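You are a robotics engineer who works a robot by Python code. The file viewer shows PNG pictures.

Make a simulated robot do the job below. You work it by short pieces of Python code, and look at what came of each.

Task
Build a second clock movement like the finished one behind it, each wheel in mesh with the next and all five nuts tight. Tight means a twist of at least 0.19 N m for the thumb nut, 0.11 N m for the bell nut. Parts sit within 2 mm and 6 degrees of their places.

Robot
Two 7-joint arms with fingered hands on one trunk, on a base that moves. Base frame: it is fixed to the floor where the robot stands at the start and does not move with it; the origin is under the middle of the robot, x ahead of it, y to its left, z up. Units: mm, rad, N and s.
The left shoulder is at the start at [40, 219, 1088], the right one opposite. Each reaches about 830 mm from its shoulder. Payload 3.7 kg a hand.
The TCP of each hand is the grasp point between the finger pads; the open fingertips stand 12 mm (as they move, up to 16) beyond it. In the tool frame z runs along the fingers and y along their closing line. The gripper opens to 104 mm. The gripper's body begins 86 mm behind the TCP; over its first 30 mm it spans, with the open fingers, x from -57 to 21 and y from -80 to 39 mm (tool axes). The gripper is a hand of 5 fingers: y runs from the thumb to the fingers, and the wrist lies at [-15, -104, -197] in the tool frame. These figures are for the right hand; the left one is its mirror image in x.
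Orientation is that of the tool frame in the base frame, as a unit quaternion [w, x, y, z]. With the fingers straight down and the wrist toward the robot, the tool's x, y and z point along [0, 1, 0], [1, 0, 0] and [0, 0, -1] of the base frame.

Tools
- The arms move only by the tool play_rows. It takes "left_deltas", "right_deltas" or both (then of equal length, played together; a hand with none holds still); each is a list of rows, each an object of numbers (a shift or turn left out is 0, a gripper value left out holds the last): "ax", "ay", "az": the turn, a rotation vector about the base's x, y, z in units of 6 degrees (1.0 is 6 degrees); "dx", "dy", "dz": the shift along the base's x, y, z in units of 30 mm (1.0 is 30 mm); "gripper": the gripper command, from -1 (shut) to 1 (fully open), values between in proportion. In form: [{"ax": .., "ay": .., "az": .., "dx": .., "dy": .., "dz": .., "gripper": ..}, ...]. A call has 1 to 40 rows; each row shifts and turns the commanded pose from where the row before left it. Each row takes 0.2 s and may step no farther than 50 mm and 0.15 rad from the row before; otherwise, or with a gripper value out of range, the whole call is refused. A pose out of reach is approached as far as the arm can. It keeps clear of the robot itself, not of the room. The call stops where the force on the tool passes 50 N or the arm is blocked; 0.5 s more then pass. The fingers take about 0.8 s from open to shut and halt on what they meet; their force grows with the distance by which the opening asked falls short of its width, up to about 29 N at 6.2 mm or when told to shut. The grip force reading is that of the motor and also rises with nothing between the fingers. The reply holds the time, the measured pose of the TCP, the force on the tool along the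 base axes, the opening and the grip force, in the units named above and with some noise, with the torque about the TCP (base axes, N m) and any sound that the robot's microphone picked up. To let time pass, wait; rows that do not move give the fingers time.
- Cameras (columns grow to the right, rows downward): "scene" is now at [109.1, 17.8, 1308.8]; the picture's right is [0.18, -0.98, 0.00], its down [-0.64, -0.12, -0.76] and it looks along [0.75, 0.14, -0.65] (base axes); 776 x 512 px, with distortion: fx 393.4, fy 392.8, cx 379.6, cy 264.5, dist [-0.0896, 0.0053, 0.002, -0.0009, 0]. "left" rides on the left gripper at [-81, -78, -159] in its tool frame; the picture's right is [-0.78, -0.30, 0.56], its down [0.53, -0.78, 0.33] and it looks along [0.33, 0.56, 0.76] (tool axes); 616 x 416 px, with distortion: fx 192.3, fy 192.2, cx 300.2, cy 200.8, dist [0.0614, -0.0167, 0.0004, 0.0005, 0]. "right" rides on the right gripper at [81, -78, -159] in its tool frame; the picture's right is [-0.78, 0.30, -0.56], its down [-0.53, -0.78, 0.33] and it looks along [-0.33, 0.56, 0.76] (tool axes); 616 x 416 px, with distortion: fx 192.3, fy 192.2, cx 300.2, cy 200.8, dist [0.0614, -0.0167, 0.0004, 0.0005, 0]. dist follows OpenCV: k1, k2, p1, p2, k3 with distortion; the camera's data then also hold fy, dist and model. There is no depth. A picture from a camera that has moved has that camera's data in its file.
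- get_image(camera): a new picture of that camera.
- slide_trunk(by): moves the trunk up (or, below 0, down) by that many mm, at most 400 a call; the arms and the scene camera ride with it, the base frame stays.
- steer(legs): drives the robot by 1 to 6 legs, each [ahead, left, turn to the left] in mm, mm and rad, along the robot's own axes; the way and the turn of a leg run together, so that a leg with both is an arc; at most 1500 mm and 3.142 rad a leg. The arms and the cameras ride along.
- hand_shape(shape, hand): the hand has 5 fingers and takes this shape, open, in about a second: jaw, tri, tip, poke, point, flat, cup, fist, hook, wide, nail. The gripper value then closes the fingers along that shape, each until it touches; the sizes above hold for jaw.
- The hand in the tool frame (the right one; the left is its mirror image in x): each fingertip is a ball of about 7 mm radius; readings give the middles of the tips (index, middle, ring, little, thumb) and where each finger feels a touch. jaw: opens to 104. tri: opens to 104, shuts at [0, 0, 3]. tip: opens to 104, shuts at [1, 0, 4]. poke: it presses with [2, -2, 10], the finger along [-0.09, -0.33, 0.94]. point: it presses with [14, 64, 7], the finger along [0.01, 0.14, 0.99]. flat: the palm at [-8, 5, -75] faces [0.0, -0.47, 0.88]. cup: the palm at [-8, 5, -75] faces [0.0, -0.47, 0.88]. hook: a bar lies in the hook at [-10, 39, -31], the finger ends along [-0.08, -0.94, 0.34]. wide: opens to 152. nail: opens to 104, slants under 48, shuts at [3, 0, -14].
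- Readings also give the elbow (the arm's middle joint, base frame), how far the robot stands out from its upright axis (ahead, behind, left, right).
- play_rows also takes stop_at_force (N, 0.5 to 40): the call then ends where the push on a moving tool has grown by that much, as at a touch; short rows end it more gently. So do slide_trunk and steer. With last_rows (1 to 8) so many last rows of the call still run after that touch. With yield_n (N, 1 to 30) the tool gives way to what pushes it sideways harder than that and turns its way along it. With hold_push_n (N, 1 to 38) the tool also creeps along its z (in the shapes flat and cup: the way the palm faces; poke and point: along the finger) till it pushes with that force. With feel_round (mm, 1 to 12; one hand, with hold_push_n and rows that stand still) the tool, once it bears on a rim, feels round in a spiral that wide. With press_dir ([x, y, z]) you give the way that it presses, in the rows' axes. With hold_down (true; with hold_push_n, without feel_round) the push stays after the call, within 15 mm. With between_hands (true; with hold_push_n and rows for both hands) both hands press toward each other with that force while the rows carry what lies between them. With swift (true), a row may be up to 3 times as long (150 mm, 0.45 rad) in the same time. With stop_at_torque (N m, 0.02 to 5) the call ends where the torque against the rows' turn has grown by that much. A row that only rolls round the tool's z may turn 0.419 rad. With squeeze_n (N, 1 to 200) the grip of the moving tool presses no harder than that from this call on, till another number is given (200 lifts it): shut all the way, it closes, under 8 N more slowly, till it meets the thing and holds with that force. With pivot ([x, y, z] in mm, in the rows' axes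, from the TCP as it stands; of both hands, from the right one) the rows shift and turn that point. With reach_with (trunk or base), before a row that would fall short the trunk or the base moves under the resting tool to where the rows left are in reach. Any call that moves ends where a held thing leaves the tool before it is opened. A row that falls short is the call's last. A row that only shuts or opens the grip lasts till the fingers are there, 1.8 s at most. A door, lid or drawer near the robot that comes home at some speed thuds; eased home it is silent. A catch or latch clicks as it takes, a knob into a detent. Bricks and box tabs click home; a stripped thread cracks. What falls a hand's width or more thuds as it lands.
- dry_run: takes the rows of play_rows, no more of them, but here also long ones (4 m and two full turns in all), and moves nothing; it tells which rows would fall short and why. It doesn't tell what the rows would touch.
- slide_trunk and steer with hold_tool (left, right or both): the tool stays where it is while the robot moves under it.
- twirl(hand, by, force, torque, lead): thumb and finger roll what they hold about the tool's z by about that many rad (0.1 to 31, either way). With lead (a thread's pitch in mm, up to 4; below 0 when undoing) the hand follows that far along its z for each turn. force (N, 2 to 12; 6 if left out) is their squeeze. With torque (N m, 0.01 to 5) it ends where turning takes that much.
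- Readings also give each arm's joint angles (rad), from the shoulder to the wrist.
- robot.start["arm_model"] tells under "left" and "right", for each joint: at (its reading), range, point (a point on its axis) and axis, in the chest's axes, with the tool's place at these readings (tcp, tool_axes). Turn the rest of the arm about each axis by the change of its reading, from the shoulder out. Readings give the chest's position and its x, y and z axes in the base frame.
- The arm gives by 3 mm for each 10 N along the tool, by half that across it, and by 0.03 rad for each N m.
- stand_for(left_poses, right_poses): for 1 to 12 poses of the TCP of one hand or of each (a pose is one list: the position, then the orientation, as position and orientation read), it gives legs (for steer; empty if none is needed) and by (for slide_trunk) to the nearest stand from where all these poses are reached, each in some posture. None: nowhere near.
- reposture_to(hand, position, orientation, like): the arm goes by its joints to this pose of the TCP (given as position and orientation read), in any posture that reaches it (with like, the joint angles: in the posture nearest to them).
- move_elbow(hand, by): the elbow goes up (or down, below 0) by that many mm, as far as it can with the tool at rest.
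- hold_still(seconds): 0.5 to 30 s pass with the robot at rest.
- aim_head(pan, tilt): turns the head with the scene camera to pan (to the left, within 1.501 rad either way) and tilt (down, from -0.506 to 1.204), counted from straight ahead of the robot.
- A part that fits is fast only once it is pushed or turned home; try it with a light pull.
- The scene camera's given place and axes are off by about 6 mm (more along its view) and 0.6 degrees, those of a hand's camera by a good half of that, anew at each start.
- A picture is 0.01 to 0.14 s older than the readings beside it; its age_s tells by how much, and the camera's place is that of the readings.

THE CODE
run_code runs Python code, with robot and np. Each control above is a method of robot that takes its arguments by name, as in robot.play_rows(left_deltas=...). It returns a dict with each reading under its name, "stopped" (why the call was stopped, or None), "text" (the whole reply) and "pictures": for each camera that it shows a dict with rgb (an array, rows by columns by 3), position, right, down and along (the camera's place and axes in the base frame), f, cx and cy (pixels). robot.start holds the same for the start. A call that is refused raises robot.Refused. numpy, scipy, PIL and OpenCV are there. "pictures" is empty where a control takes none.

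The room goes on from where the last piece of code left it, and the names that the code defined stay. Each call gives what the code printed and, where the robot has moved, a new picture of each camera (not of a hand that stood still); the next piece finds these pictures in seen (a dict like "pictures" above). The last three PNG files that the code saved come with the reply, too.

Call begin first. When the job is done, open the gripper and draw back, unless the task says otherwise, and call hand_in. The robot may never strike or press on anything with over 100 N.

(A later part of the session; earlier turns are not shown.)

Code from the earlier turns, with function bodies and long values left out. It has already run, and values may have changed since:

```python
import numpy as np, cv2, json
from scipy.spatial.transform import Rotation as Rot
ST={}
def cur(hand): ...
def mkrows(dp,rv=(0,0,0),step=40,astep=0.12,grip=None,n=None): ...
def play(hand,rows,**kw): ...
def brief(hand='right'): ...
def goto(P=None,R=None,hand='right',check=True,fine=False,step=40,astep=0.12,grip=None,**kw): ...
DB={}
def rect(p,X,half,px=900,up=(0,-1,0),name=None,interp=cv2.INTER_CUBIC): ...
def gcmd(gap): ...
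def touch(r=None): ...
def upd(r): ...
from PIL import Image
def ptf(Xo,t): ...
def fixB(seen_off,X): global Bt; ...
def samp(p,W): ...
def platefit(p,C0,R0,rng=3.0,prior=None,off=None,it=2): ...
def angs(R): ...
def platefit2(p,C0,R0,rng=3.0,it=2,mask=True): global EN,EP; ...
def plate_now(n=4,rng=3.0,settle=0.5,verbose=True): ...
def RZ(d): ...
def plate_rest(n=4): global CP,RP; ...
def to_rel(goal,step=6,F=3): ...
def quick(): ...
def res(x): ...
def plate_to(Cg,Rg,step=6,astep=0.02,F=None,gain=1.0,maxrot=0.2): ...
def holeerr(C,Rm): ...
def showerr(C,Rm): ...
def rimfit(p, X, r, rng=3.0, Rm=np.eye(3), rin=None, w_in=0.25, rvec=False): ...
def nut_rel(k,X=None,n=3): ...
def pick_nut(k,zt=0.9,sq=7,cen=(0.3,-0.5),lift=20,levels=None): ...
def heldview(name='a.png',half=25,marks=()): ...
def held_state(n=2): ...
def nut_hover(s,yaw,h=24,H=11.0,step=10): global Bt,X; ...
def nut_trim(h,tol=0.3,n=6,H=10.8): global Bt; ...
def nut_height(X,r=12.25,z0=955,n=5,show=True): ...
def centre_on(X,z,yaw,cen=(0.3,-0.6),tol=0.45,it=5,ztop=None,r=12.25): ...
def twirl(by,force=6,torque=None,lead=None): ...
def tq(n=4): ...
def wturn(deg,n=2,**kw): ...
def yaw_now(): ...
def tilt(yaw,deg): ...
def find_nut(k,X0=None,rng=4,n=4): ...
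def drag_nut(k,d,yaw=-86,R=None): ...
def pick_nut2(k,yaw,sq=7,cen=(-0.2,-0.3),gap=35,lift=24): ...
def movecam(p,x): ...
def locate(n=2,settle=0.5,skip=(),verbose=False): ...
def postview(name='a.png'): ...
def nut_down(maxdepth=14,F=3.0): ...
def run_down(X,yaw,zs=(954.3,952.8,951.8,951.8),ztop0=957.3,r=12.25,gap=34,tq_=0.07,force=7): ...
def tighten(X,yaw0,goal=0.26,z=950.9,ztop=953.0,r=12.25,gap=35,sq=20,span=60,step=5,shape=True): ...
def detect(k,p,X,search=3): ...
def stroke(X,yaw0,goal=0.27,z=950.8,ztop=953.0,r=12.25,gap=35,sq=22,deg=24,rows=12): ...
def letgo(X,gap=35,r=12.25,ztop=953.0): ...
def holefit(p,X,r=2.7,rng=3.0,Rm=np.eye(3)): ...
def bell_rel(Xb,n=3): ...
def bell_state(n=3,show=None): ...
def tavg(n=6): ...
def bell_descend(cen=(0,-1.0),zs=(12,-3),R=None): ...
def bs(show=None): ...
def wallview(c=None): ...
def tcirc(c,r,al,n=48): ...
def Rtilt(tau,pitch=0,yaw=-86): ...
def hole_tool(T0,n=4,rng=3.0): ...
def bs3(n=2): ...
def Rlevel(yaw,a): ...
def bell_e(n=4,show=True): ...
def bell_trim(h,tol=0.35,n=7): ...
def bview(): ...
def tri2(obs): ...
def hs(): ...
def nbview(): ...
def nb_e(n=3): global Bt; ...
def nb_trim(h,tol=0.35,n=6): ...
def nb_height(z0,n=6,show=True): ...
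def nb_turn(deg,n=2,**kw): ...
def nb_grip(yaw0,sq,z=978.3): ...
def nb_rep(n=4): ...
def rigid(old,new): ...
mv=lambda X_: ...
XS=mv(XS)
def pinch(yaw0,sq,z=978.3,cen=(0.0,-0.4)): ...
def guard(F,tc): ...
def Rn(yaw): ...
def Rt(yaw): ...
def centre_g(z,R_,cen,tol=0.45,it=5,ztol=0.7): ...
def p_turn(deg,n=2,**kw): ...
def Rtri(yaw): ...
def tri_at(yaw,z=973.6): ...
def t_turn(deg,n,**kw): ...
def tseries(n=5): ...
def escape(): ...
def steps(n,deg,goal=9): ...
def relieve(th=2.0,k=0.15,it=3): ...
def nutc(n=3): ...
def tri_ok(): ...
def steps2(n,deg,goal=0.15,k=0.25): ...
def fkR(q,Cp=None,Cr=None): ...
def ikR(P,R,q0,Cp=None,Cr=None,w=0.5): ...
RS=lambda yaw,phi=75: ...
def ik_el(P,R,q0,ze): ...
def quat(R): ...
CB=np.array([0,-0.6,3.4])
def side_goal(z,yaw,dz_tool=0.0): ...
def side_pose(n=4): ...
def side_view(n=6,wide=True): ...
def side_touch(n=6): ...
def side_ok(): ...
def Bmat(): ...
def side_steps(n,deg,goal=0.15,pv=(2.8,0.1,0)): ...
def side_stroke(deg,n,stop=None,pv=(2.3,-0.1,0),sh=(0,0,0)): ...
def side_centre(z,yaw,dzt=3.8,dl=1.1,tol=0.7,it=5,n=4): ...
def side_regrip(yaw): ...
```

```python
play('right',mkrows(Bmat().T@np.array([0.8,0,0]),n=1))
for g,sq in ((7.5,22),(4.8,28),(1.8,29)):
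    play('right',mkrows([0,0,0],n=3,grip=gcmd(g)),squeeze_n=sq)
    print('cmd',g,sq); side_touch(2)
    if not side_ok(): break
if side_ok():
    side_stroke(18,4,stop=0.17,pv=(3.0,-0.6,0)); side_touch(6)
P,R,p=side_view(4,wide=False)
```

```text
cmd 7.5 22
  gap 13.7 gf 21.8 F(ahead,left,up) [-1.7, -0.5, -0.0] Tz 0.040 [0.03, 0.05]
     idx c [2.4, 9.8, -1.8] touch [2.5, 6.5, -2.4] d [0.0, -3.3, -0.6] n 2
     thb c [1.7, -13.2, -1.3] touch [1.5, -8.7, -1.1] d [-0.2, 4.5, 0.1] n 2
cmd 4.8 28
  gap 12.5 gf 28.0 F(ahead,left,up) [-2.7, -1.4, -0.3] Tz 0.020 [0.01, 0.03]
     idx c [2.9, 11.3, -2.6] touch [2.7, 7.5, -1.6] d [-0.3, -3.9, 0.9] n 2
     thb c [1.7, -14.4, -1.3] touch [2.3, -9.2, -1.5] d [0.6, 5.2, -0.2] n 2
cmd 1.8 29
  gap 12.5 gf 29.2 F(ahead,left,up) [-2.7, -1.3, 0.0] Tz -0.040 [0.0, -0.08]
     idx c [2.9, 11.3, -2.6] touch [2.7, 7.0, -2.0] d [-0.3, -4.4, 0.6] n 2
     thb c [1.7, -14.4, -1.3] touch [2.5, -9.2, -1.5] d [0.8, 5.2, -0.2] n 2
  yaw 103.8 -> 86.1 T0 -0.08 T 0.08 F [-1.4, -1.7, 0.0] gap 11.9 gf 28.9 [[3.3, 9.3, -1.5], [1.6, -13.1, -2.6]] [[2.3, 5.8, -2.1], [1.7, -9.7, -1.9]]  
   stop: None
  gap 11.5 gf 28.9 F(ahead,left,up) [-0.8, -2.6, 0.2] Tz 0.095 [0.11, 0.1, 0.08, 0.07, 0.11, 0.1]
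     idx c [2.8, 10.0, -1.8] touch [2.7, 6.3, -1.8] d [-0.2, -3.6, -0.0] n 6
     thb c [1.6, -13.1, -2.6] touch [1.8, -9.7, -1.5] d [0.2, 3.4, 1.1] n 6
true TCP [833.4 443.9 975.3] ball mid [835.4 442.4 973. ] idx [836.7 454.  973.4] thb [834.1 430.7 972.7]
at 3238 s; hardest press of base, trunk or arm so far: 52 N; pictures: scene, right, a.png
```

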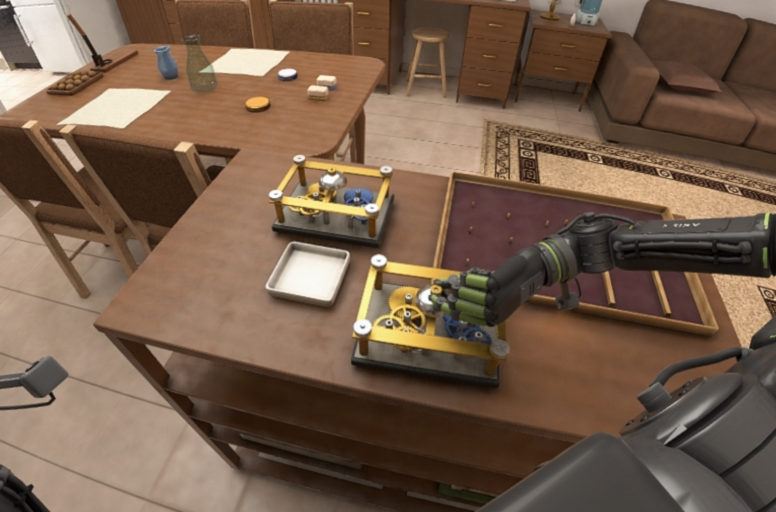

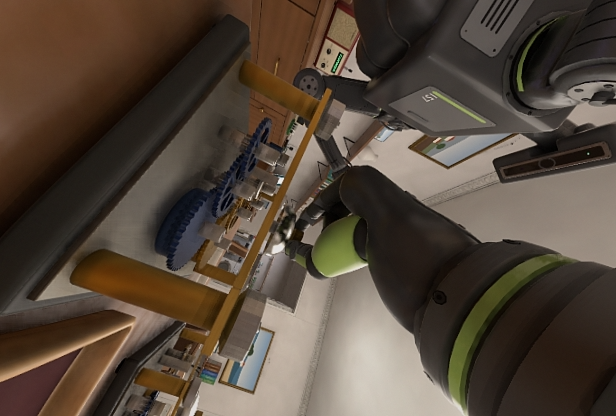

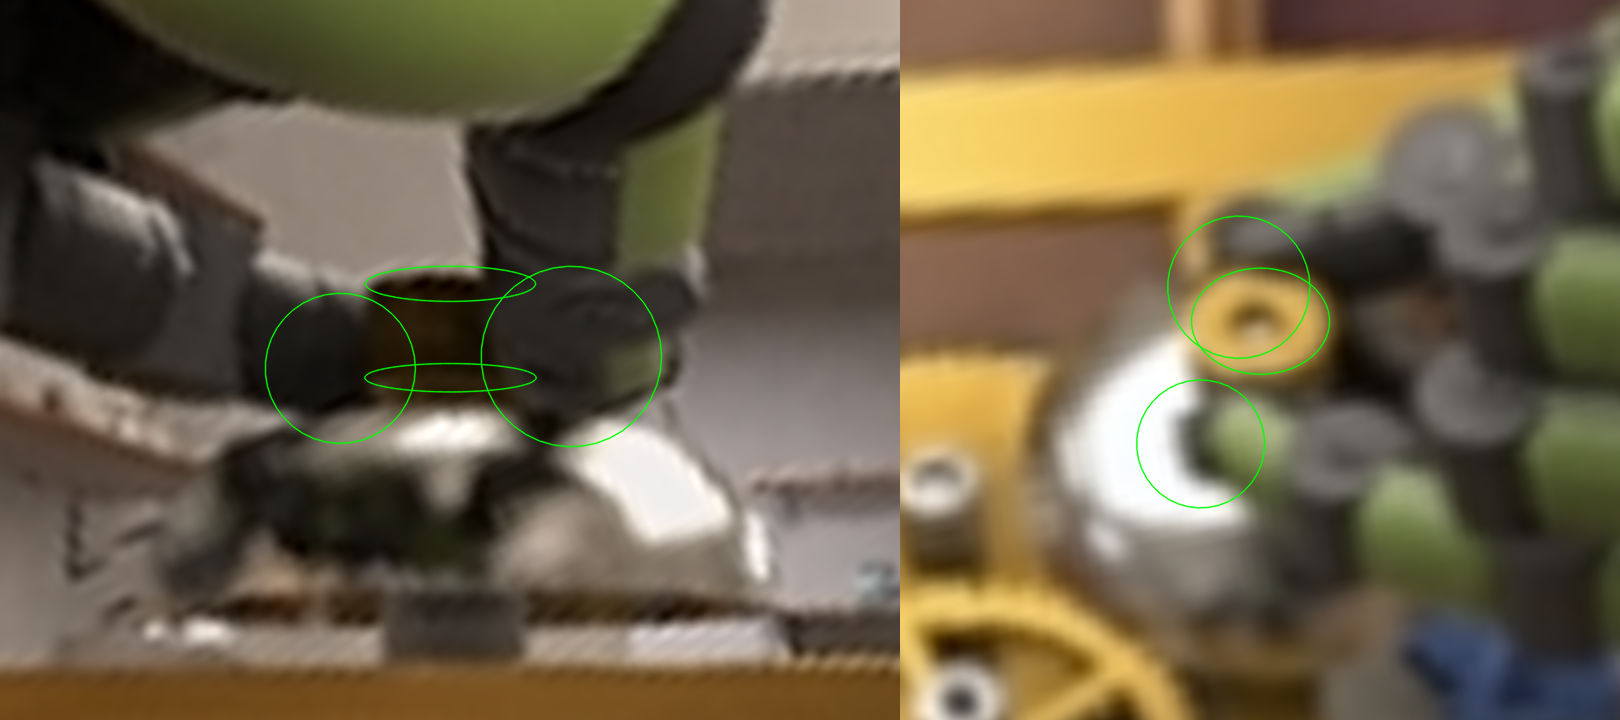

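```python
play('right',mkrows([0,0,0],n=3,grip=gcmd(9.5)),squeeze_n=15)
side_touch(3)
if side_ok():
    Ts,ok=side_steps(6,3,goal=9,pv=(2.3,-1.2,0)); print(np.mean(Ts[2:]))
    side_touch(6)
print(ST['right_elbow'])
```

```text
gap 13.2 gf 14.9 F(ahead,left,up) [-0.0, -2.0, 0.2] Tz 0.077 [0.08, 0.07, 0.08]
     idx c [2.6, 10.3, -1.9] touch [2.8, 6.2, -1.8] d [0.2, -4.1, 0.1] n 3
     thb c [2.1, -14.8, -2.7] touch [1.6, -10.4, -1.5] d [-0.4, 4.4, 1.2] n 3
  yaw 83.0 T 0.08 (0.087) F [0.0, -2.8, 0.9] gap 13.2 gf 15.5 [[2.6, 10.3, -1.9], [2.1, -14.8, -2.7]] [[2.4, 6.0, -1.2], [2.1, -9.3, -1.5]] 
  yaw 80.2 T 0.08 (0.084) F [1.0, -2.3, 0.3] gap 13.3 gf 15.1 [[2.6, 10.3, -1.9], [2.1, -14.8, -2.7]] [[2.6, 6.3, -1.9], [1.7, -10.3, -1.8]] 
  yaw 77.2 T 0.03 (0.035) F [2.1, -3.0, -0.2] gap 13.3 gf 15.4 [[2.6, 10.3, -1.9], [2.1, -14.8, -2.7]] [[1.4, 6.9, -1.3], [1.1, -10.5, -1.3]] 
  yaw 74.1 T 0.06 (0.058) F [4.2, -1.1, -0.2] gap 13.2 gf 15.1 [[2.6, 10.3, -1.9], [2.1, -14.8, -2.7]] [[1.7, 6.2, -1.5], [0.7, -10.0, -1.6]] 
  yaw 71.1 T 0.07 (0.073) F [3.6, -2.7, 1.0] gap 13.2 gf 14.8 [[2.6, 10.3, -2.0], [2.1, -14.8, -2.6]] [[2.9, 6.0, -1.6], [1.2, -10.0, -0.7]] 
  yaw 68.0 T 0.01 (0.013) F [2.8, -2.5, 0.5] gap 13.0 gf 15.4 [[3.0, 10.4, -2.0], [2.1, -14.8, -2.6]] [[2.9, 5.5, -2.8], [2.3, -9.2, -2.2]] 
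0.04458751149273483
  gap 13.0 gf 14.8 F(ahead,left,up) [1.8, -2.4, 0.5] Tz 0.040 [0.01, 0.06, 0.07, 0.03, 0.03, 0.04]
     idx c [2.7, 10.2, -1.4] touch [2.6, 6.1, -1.8] d [-0.1, -4.1, -0.4] n 6
     thb c [2.1, -14.8, -2.6] touch [2.7, -9.9, -1.9] d [0.6, 4.9, 0.8] n 6
[405.5, 485.8, 1247.5]
at 3247 s; hardest press of base, trunk or arm so far: 52 N; pictures: scene, right
```

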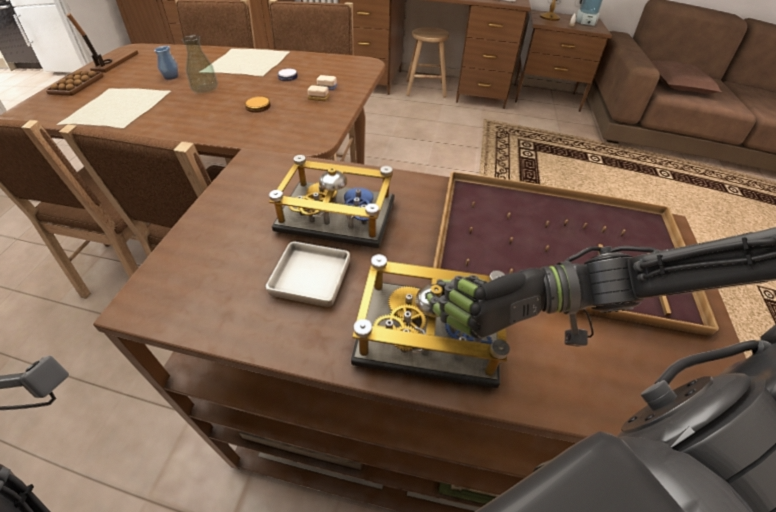

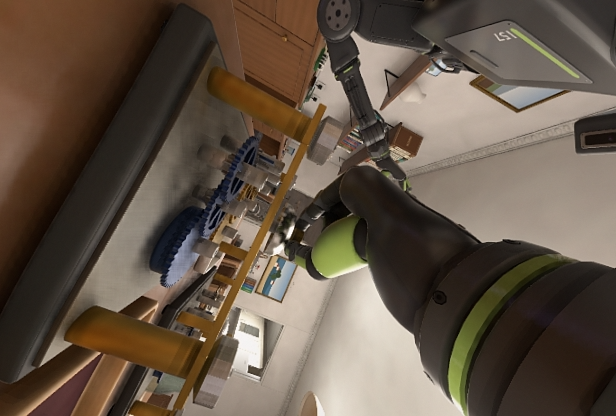

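```python
play('right',mkrows([0,0,0],n=4,grip=gcmd(26)))
print(side_regrip(106))
for st in (0.03,0.05):
    side_stroke(8,4,stop=st)
print(side_regrip(105))
play('right',mkrows([0,0,0],n=4,grip=gcmd(12)),squeeze_n=10)
side_touch(5)
```

```text
t=3249.8 right p=[828.7 442.9 971.5] yaw=68.0 z=(0.894,-0.362,-0.263) F=[0.6, 0.1, 0.1] T=[-0.02, 0.02, 0.01] gap=25.4 gf=0.0 stop=None None
   88.0 [414.6, 475.3, 1194.0] None None
   105.9 [439.2, 458.2, 1116.5] None None
   centre [-0.49, 0.59, 1.72] [-0.1, -0.3, -0.0]
   centre [-1.13, -1.8, -2.01] [-0.2, -0.2, -0.0]
   centre [-1.97, 1.07, 0.83] [-0.3, -0.4, 0.1]
   centre [-0.6, -0.34, -0.03] [-0.2, -0.3, 0.0]
True
  yaw 106.0 -> 98.0 T0 -0.02 T 0.02 F [0.9, 0.8, 1.0] gap 25.3 gf 0.0 [[5.2, 20.7, -1.2], [1.4, -21.0, -1.5]] [None, None]  
   stop: None
  yaw 98.0 -> 90.1 T0 0.02 T 0.00 F [0.2, 0.4, 0.2] gap 25.3 gf 0.1 [[5.1, 20.7, -1.3], [1.5, -21.0, -1.5]] [None, None]  
   stop: None
t=3258.5 right p=[825.4 442.8 972.7] yaw=90.1 z=(0.964,0.003,-0.268) F=[-0.3, -0.4, 0.1] T=[0.0, -0.02, 0.01] gap=25.3 gf=0.1 stop=None None
   104.9 [435.2, 461.6, 1119.0] None None
   centre [0.97, 0.35, -0.73] [-0.2, -0.5, -0.0]
   centre [0.63, 0.52, -0.44] [-0.2, -0.5, 0.1]
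True
  gap 12.5 gf 0.1 F(ahead,left,up) [-0.3, -2.4, -0.8] Tz 0.002 [-0.01, 0.02, 0.01, -0.01, 0.0]
     idx c [3.8, 12.8, -1.5] touch [3.6, 7.1, -1.7] d [-0.2, -5.8, -0.2] n 5
     thb c [2.9, -14.6, -1.0] touch [2.9, -8.4, -0.9] d [-0.0, 6.2, 0.1] n 5
at 3265 s; hardest press of base, trunk or arm so far: 52 N; pictures: scene, right
```

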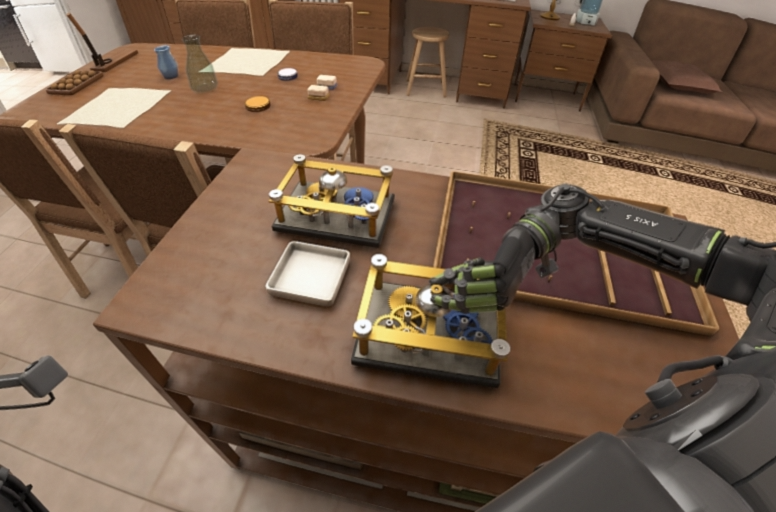

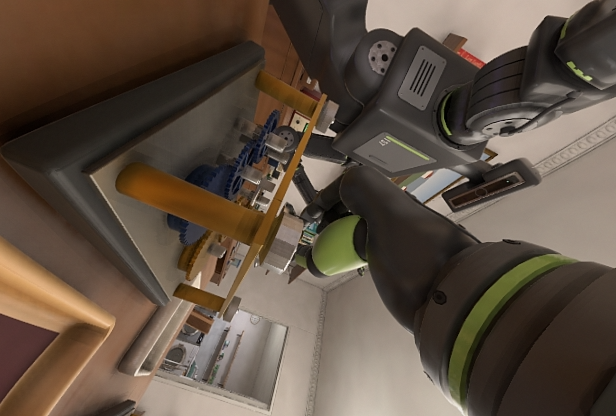

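```python
for g,sq in ((7.5,22),(4.5,29),(1.8,29)):
    play('right',mkrows([0,0,0],n=3,grip=gcmd(g)),squeeze_n=sq)
    if not side_ok(): break
side_touch(3)
T_,F_=tq(10); print('baseline',T_,F_)
if side_ok():
    side_stroke(20,10,stop=float(0.125-T_[2]),pv=(2.8,-0.8,0)); side_touch(8)
    print(ST['right_elbow'])
```

```text
gap 9.2 gf 28.8 F(ahead,left,up) [1.1, -2.5, 0.3] Tz 0.043 [0.02, 0.06, 0.05]
     idx c [3.1, 11.2, -1.6] touch [3.4, 7.1, -2.4] d [0.3, -4.1, -0.8] n 3
     thb c [3.1, -12.4, -1.2] touch [1.6, -9.2, -0.6] d [-1.5, 3.2, 0.6] n 3
baseline [ 0. -0.  0.] [ 1.8 -2.4  0.2]
  yaw 104.7 -> 94.8 T0 0.00 T 0.04 F [1.4, -1.0, 1.0] gap 8.4 gf 28.7 [[3.7, 11.1, -2.4], [2.8, -12.8, -1.0]] [[2.0, 7.1, -1.9], [1.7, -8.3, -1.5]]  
   stop: stopped in row 6 (right hand): the torque grew by the amount asked; the commanded pose is now the measured one
  gap 8.4 gf 28.6 F(ahead,left,up) [2.0, -0.5, -0.1] Tz 0.091 [0.11, 0.12, 0.1, 0.1, 0.07, 0.06, 0.1, 0.07]
     idx c [3.7, 11.1, -2.4] touch [2.5, 7.1, -1.8] d [-1.2, -4.1, 0.6] n 8
     thb c [2.8, -12.8, -1.0] touch [1.6, -7.9, -1.6] d [-1.2, 4.9, -0.6] n 8
[420.5, 471.1, 1163.7]
at 3281 s; hardest press of base, trunk or arm so far: 52 N; pictures: scene, right
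```

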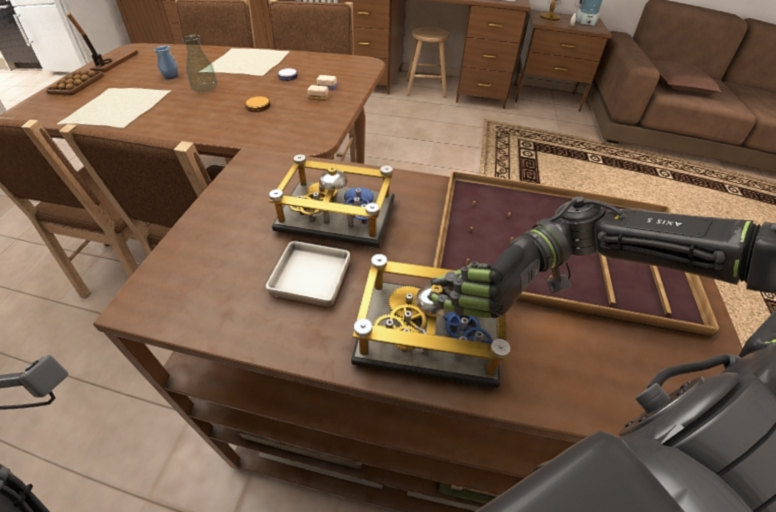

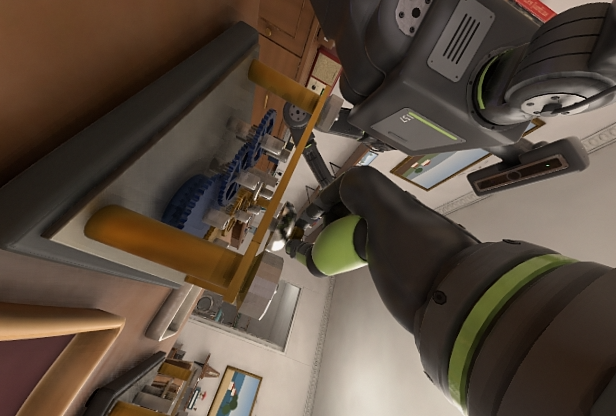

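```python
print('prev baseline %.3f'%T_[2])
T_,F_=tq(10); print('baseline %.3f'%T_[2],F_)
side_stroke(22,11,stop=float(max(0.02,0.145-T_[2])),pv=(2.0,-0.5,0),sh=(-0.5,0,0.8)); side_touch(8)
print(ST['right_elbow'])
```

```text
prev baseline 0.036
baseline 0.086 [ 1.9 -0.4 -0. ]
  yaw 94.8 -> 72.5 T0 0.07 T 0.03 F [15.2, -2.6, -2.2] gap 8.0 gf 28.7 [[2.3, 9.5, -2.1], [2.3, -11.7, -1.1]] [[-0.3, 7.5, -2.1], [-0.6, -7.7, -1.4]]  
   stop: None
  gap 8.0 gf 28.9 F(ahead,left,up) [14.7, -2.1, -1.0] Tz 0.041 [0.04, 0.03, 0.04, 0.04, 0.08, 0.03, 0.04, 0.03]
     idx c [2.3, 9.5, -2.1] touch [-0.4, 6.9, -1.7] d [-2.7, -2.6, 0.3] n 8
     thb c [2.3, -11.7, -1.2] touch [-0.3, -7.0, -1.0] d [-2.6, 4.7, 0.2] n 8
[412.0, 481.8, 1241.5]
at 3292 s; hardest press of base, trunk or arm so far: 52 N; pictures: scene, right
```

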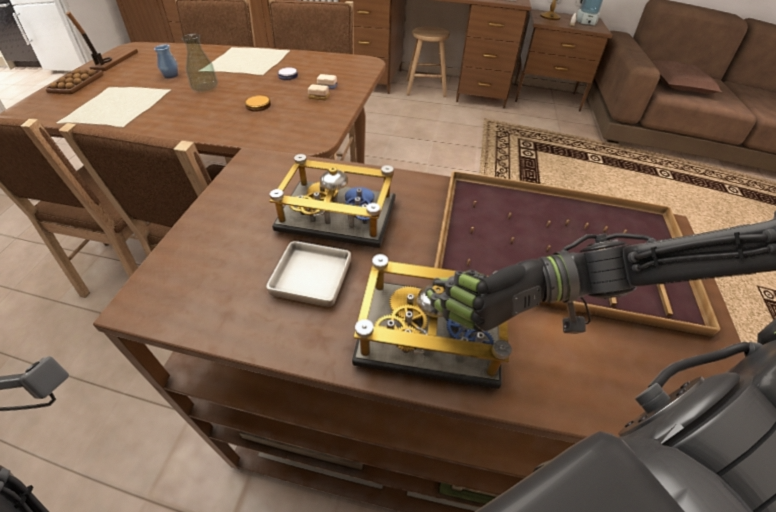

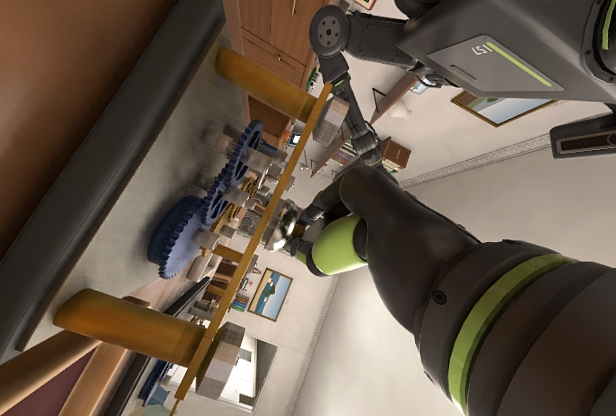

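```python
print(side_regrip(104))
def side_grip():
    play('right',mkrows([0,0,0],n=4,grip=gcmd(11)),squeeze_n=10)
    for g,sq in ((7.0,22),(4.0,29),(1.8,29)):
        play('right',mkrows([0,0,0],n=3,grip=gcmd(g)),squeeze_n=sq)
        if not side_ok(): return False
    return True
if side_grip():
    side_touch(4)
    T_,F_=tq(12); print('baseline %.3f'%T_[2],F_)
    side_stroke(14,5,stop=float(0.14-T_[2]),pv=(2.8,-0.8,0)); side_touch(8)
P,R,p=side_view(4,wide=False)
```

```text
t=3295.1 right p=[834.9 437.4 974.5] yaw=72.1 z=(0.917,-0.298,-0.265) F=[-0.4, -0.1, 0.1] T=[0.02, -0.03, 0.02] gap=27.5 gf=0.1 stop=None None
   92.3 [416.5, 472.0, 1174.0] None None
   104.3 [436.7, 462.6, 1121.8] None None
   centre [-4.65, 2.37, -0.28] [0.1, -0.6, -0.3]
   centre [2.08, 0.54, -1.17] [0.0, -0.6, -0.2]
   centre [0.45, -0.45, -0.56] [-0.2, 0.2, 0.1]
True
  gap 10.2 gf 28.8 F(ahead,left,up) [0.9, -1.6, 0.1] Tz 0.058 [0.07, 0.02, 0.03, 0.11]
     idx c [2.9, 9.5, -1.2] touch [2.5, 5.8, -1.6] d [-0.4, -3.7, -0.4] n 4
     thb c [1.2, -15.9, -0.6] touch [1.9, -10.0, -0.5] d [0.7, 5.9, 0.1] n 4
baseline 0.052 [ 1.1 -1.1  0.4]
  yaw 103.9 -> 90.3 T0 0.03 T 0.05 F [0.3, -1.5, 2.1] gap 9.7 gf 29.4 [[2.9, 9.5, -1.2], [2.5, -15.0, -1.5]] [[3.0, 6.0, -1.6], [1.9, -10.1, -2.2]]  
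   stop: None
  gap 9.7 gf 28.7 F(ahead,left,up) [1.1, -2.4, 2.1] Tz 0.049 [0.04, 0.05, 0.05, 0.05, 0.03, 0.06, 0.05, 0.06]
     idx c [2.9, 9.5, -1.2] touch [2.7, 5.6, -1.8] d [-0.2, -3.9, -0.6] n 8
     thb c [2.2, -14.9, -1.4] touch [2.6, -10.1, -1.2] d [0.4, 4.8, 0.2] n 8
true TCP [831.  444.6 976.8] ball mid [833.3 442.  975.5] idx [833.8 454.1 975.6] thb [832.8 429.9 975.5]
at 3318 s; hardest press of base, trunk or arm so far: 52 N; pictures: scene, right, a.png
```

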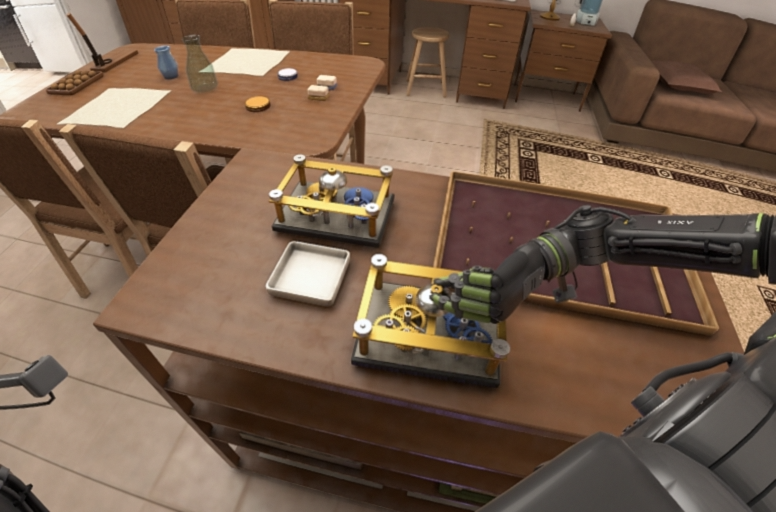

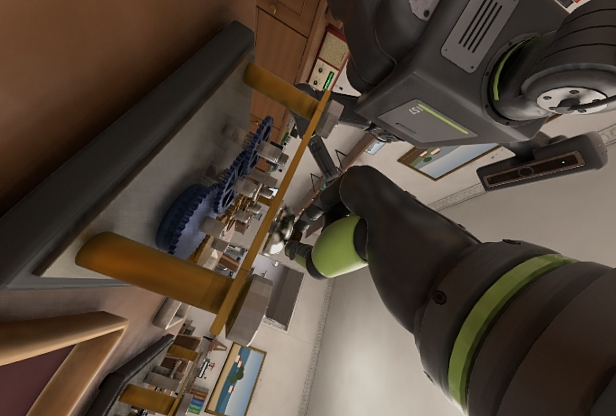

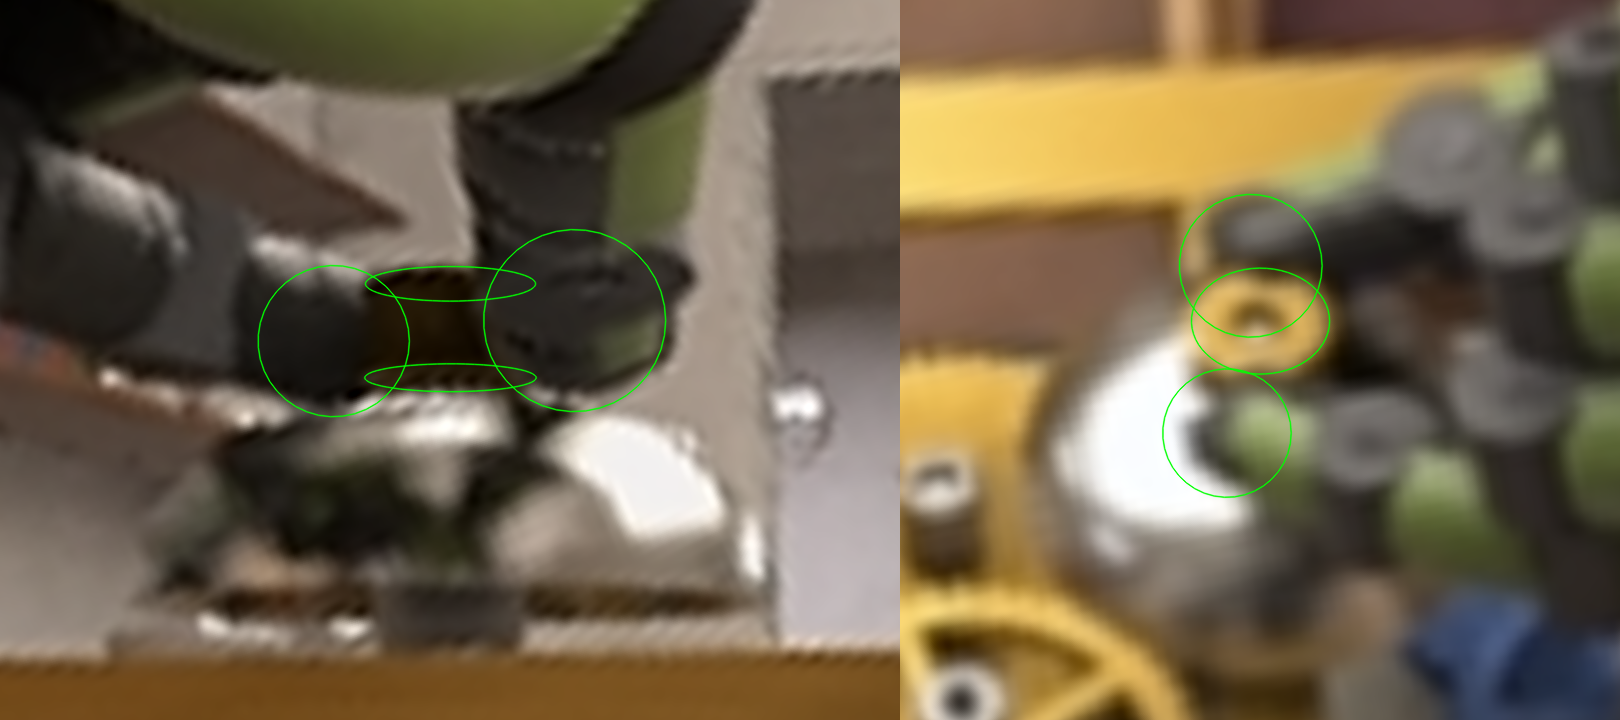

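```python
play('right',mkrows([0,0,0],n=4,grip=gcmd(26)))
assert not touch()
assert goto(np.r_[cur('right')[0][:2],1045],RS(92),step=10,astep=0.04,stop_at_force=4)
PV=np.array([948.,500,1045])
for s_ in (0.35,0.7,1.0):
    P_=np.array([828,442,1045])*(1-s_)+PV*s_
    assert goto(P_,RS(92),step=15,astep=0.04,stop_at_force=4)
    print(brief(),ST['right_elbow']); assert ST['right_elbow'][2]>1030
def closeup(name,n=12):
    upd(robot.hold_still(seconds=1.0))
    P,R,p=side_pose(n); DB[name]=p
    print('camera',p['position'].round(1))
    v=rect(p,XS-[0,0,4],(16,13),1000,up=(0,0,1)); return v,p
v1,p1=closeup('nutA'); u=rect(p1,XS-[0,0,10],(40,32),1000,up=(0,0,1))
Image.fromarray(np.hstack([v1['rgb'][:800],u['rgb'][:800]])).save('a.png')
```

```text
t=3325.7 right p=[ 872.   462.7 1045.3] yaw=92.4 z=(0.965,0.040,-0.260) F=[0.0, 0.0, -0.3] T=[0.02, 0.02, -0.03] gap=26.4 gf=0.1 stop=None [416.7, 470.3, 1190.5]
t=3328.8 right p=[ 912.   482.7 1043.6] yaw=91.7 z=(0.966,0.029,-0.258) F=[0.4, 0.1, -0.3] T=[0.06, -0.01, 0.0] gap=26.4 gf=0.1 stop=None [436.6, 466.9, 1123.4]
t=3330.9 right p=[ 948.   499.3 1045.4] yaw=91.7 z=(0.966,0.029,-0.258) F=[0.7, 0.2, 0.0] T=[-0.02, 0.0, -0.03] gap=26.4 gf=0.1 stop=None [463.2, 456.9, 1086.5]
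camera [ 772.   414.7 1010.8]
at 3332 s; hardest press of base, trunk or arm so far: 52 N; pictures: scene, right, a.png
```

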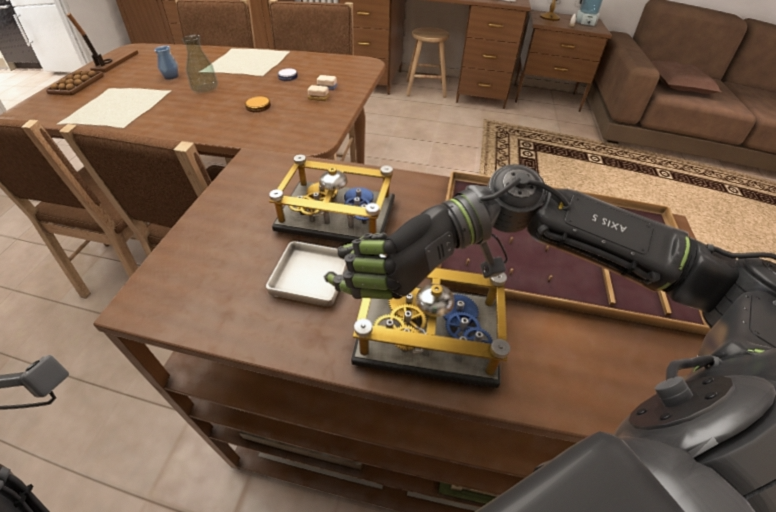

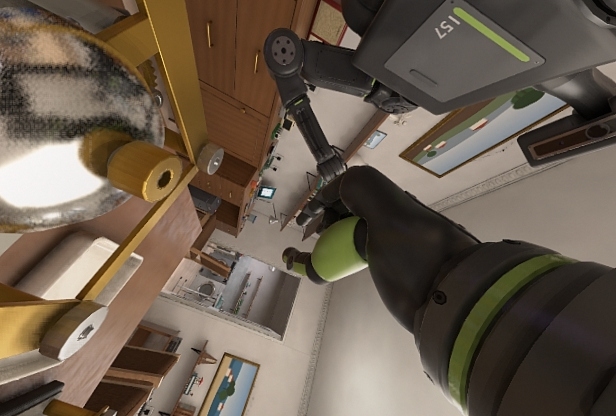

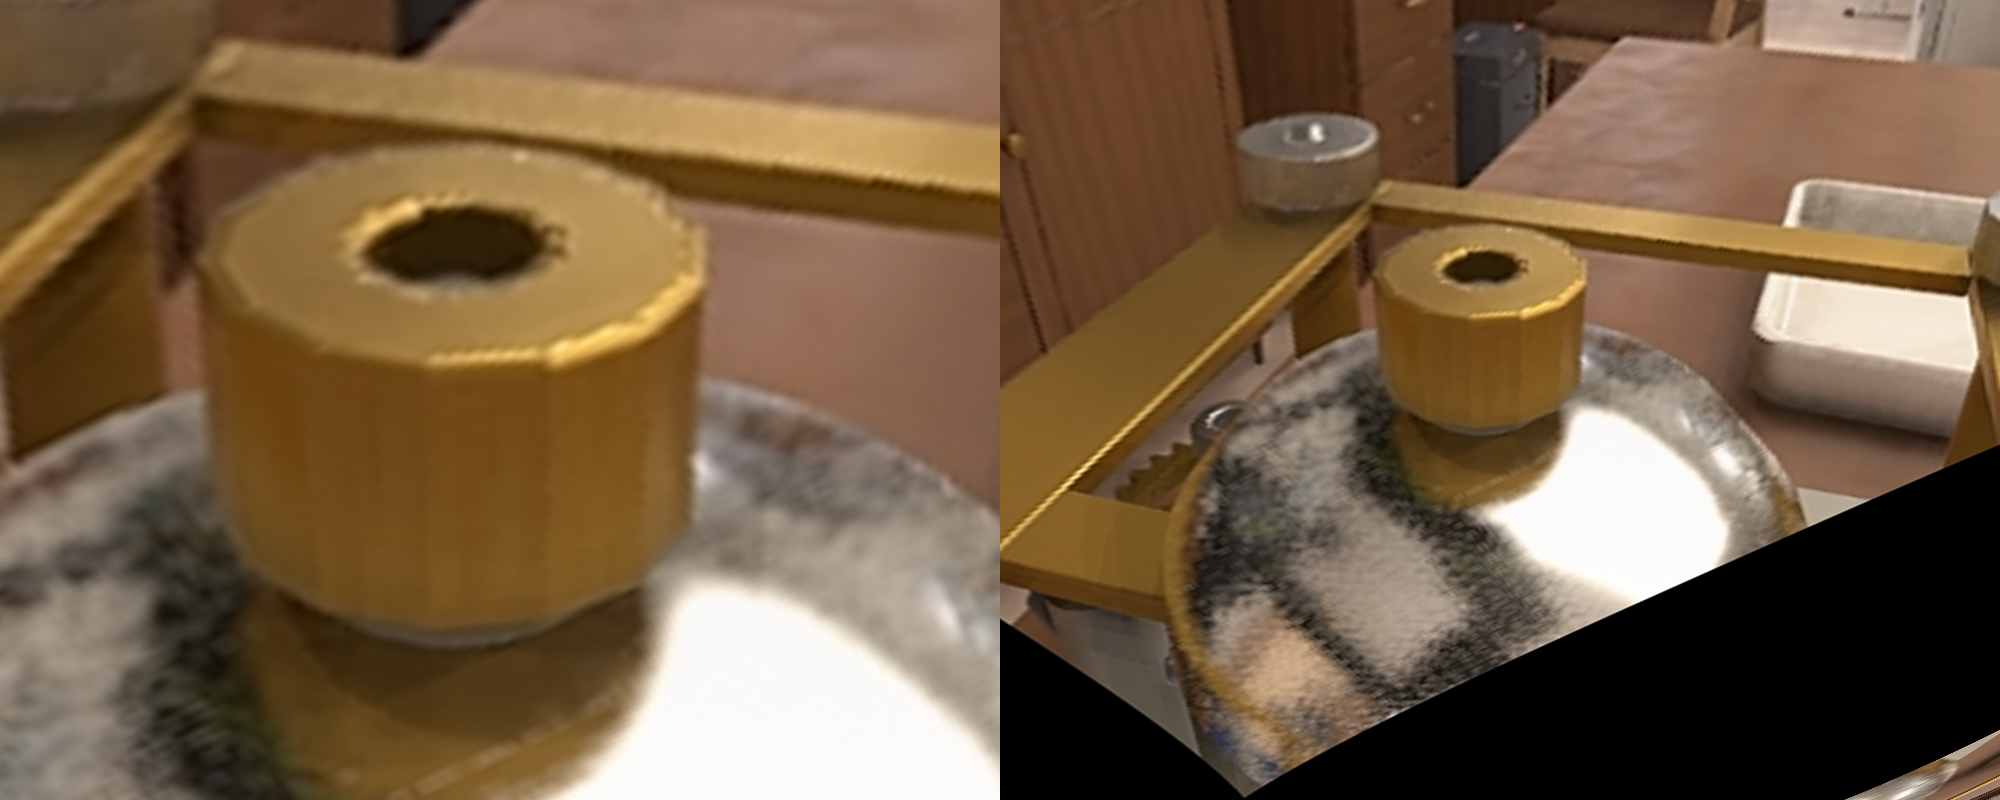

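```python
def to_nut(yaw):
    for s_ in (0.65,0.3,0.0):
        P_=np.array([825,441,1045])*(1-s_)+PV*s_
        assert goto(P_,RS(92),step=20,astep=0.04,stop_at_force=4); assert ST['right_elbow'][2]>1030
    P,R,p=side_pose(3); R_=RS(yaw); h=R_[:,2].copy(); h[2]=0; h/=np.linalg.norm(h)
    e=np.r_[XS[:2],995]+h*3.8+np.cross([0,0,1],h)*1.1-R_@CB-P
    play('right',mkrows(e,Rot.from_matrix(R_@R.T).as_rotvec(),step=10,astep=0.04),stop_at_force=4); assert not ST['stopped']
    side_centre(988,yaw,tol=1.3,it=3); assert not ST['stopped']
    ok=side_centre(975,yaw); assert not ST['stopped'] and ST['right_elbow'][2]>1030
    return ok
def to_view():
    play('right',mkrows([0,0,0],n=4,grip=gcmd(26)))
    assert not touch()
    assert goto(np.r_[cur('right')[0][:2],1000],None,step=10,stop_at_force=4)
    assert goto(np.r_[cur('right')[0][:2],1045],RS(92),step=10,astep=0.05,stop_at_force=4)
    for s_ in (0.35,0.7,1.0):
        P_=np.array([828,442,1045])*(1-s_)+PV*s_
        assert goto(P_,RS(92),step=20,astep=0.04,stop_at_force=4); assert ST['right_elbow'][2]>1030
print(to_nut(100))
if side_grip():
    side_touch(4)
    Ts,ok=side_steps(12,2,goal=0.17,pv=(2.6,-0.8,0)); side_touch(4)
```

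```text
centre [-1.38, -0.75, -6.78] [0.2, 0.4, -0.1]
   centre [0.22, 1.68, 0.06] [-0.0, 0.3, 0.1]
   centre [0.95, -0.56, 0.94] [0.0, 0.4, 0.0]
   centre [0.95, -0.56, -12.06] [0.0, 0.4, 0.0]
   centre [-1.77, -0.26, -0.67] [0.1, 0.4, 0.0]
   centre [0.54, 1.13, 0.91] [0.1, 0.4, 0.1]
   centre [1.11, -0.75, -0.82] [0.0, 0.3, 0.0]
   centre [-0.59, -1.21, 0.07] [0.0, 0.3, 0.0]
False
  gap 8.1 gf 28.6 F(ahead,left,up) [-2.1, -2.0, 0.5] Tz -0.035 [-0.04, -0.04, -0.03, -0.03]
     idx c [3.6, 10.9, -2.4] touch [3.4, 8.0, -1.8] d [-0.2, -2.9, 0.7] n 4
     thb c [3.0, -12.5, -0.5] touch [3.7, -8.4, -1.7] d [0.7, 4.1, -1.2] n 4
  yaw 97.9 T -0.02 (-0.011) F [-3.4, -2.7, 1.4] gap 8.1 gf 28.9 [[3.6, 10.9, -2.4], [3.0, -12.5, -0.4]] [[2.9, 8.0, -2.4], [3.5, -8.0, -1.2]] 
  yaw 96.1 T 0.05 (0.057) F [-3.0, -1.8, 0.3] gap 8.0 gf 28.6 [[3.6, 10.9, -2.4], [3.0, -12.5, -0.5]] [[4.4, 8.4, -1.8], [3.5, -8.3, -1.0]] 
  yaw 94.2 T 0.06 (0.065) F [-2.9, -1.2, 1.6] gap 8.0 gf 29.0 [[3.6, 10.9, -2.4], [3.0, -12.5, -0.5]] [[3.5, 8.0, -2.3], [4.0, -8.3, -1.0]] 
  yaw 92.6 T 0.13 (0.135) F [-4.1, -0.6, 2.2] gap 8.1 gf 28.8 [[3.6, 10.9, -2.3], [3.0, -12.5, -0.5]] [[4.7, 8.4, -1.4], [4.4, -8.1, -0.7]] 
  yaw 90.5 T -0.01 (-0.004) F [-3.8, -1.3, 2.0] gap 8.1 gf 28.9 [[3.6, 10.9, -2.3], [3.0, -12.5, -0.5]] [[4.3, 8.2, -1.7], [2.9, -8.3, -0.1]] 
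  yaw 88.1 T 0.06 (0.059) F [-1.6, 0.6, 0.6] gap 8.1 gf 28.7 [[3.6, 10.9, -2.4], [3.0, -12.5, -0.5]] [[3.4, 8.1, -1.4], [3.2, -8.2, -1.2]] 
  yaw 86.1 T 0.09 (0.089) F [0.9, 0.1, 0.2] gap 8.0 gf 29.2 [[3.6, 10.9, -2.4], [2.6, -13.6, -1.0]] [[2.7, 8.1, -1.3], [2.3, -7.6, -1.0]] 
  yaw 84.2 T 0.10 (0.101) F [0.1, -0.5, 0.4] gap 7.8 gf 28.7 [[3.6, 10.9, -2.4], [2.6, -13.6, -1.0]] [[2.5, 7.9, -2.1], [2.3, -8.1, -1.2]] 
  yaw 82.1 T 0.12 (0.117) F [-0.5, 1.2, -0.2] gap 8.1 gf 28.8 [[3.6, 10.9, -2.4], [2.6, -13.6, -1.0]] [[3.4, 7.9, -2.5], [3.2, -8.1, -0.8]] 
  yaw 80.0 T 0.12 (0.116) F [-1.4, 1.9, -0.3] gap 8.1 gf 29.3 [[3.6, 10.9, -2.4], [2.6, -13.6, -1.0]] [[3.6, 8.2, -1.8], [3.5, -8.4, -0.4]] 
  yaw 78.0 T 0.14 (0.137) F [-2.4, 1.8, -0.4] gap 8.1 gf 29.2 [[3.6, 10.9, -2.4], [2.6, -13.6, -1.0]] [[3.4, 8.3, -2.0], [2.7, -8.2, -1.3]] 
  yaw 76.1 T 0.15 (0.145) F [-3.1, 2.6, 0.0] gap 8.1 gf 28.7 [[3.6, 10.9, -2.4], [3.1, -12.1, -0.8]] [[4.1, 8.2, -1.9], [3.4, -8.4, -1.2]] 
  gap 8.1 gf 29.5 F(ahead,left,up) [-3.0, 1.9, 0.4] Tz 0.155 [0.18, 0.17, 0.12, 0.15]
     idx c [3.6, 10.9, -2.4] touch [3.7, 7.5, -2.1] d [0.1, -3.5, 0.3] n 4
     thb c [3.5, -13.2, -0.4] touch [2.9, -8.1, -0.6] d [-0.6, 5.1, -0.2] n 4
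at 3364 s; hardest press of base, trunk or arm so far: 52 N; pictures: scene, right
```

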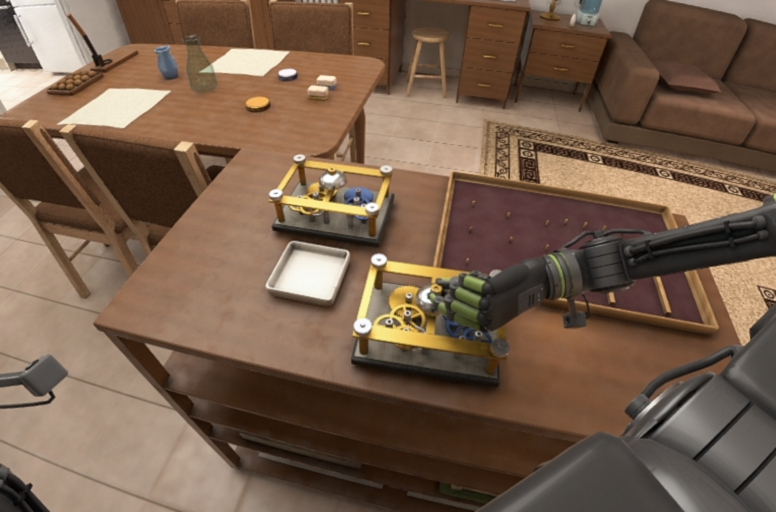

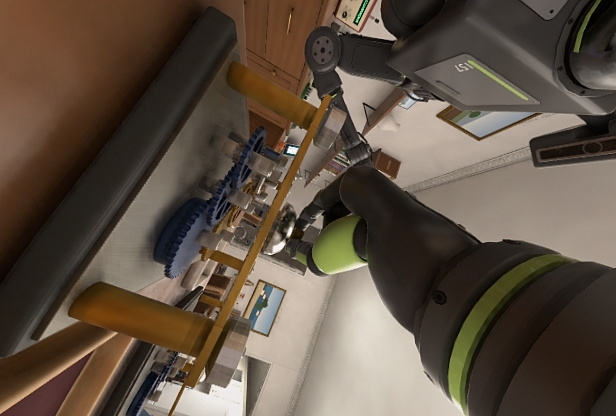

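```python
T_,F_=tq(16); piv=Bmat().T@np.array([3.2,-0.2,0]); print('held Tz %.3f, about the nut axis %.3f'%(T_[2],T_[2]-np.cross(piv,F_)[2]/1000),F_,[l for l in ST['text'].split('\n') if 'heard' in l])
play('right',mkrows([0,0,0],n=4,grip=gcmd(26)))
T0_,F0_=tq(10); print('zero after release %.3f'%T0_[2],F0_)
to_view()
v2,p2=closeup('nutB')
Image.fromarray(np.hstack([v1['rgb'][:800],v2['rgb'][:800]])).save('a.png')
```

```text
held Tz 0.126, about the nut axis 0.121 [-2.2  2.5  0.7] []
zero after release 0.004 [ 0.1  0.1 -0.1]
camera [ 775.   413.5 1010.2]
at 3392 s; hardest press of base, trunk or arm so far: 52 N; pictures: scene, right, a.png
```

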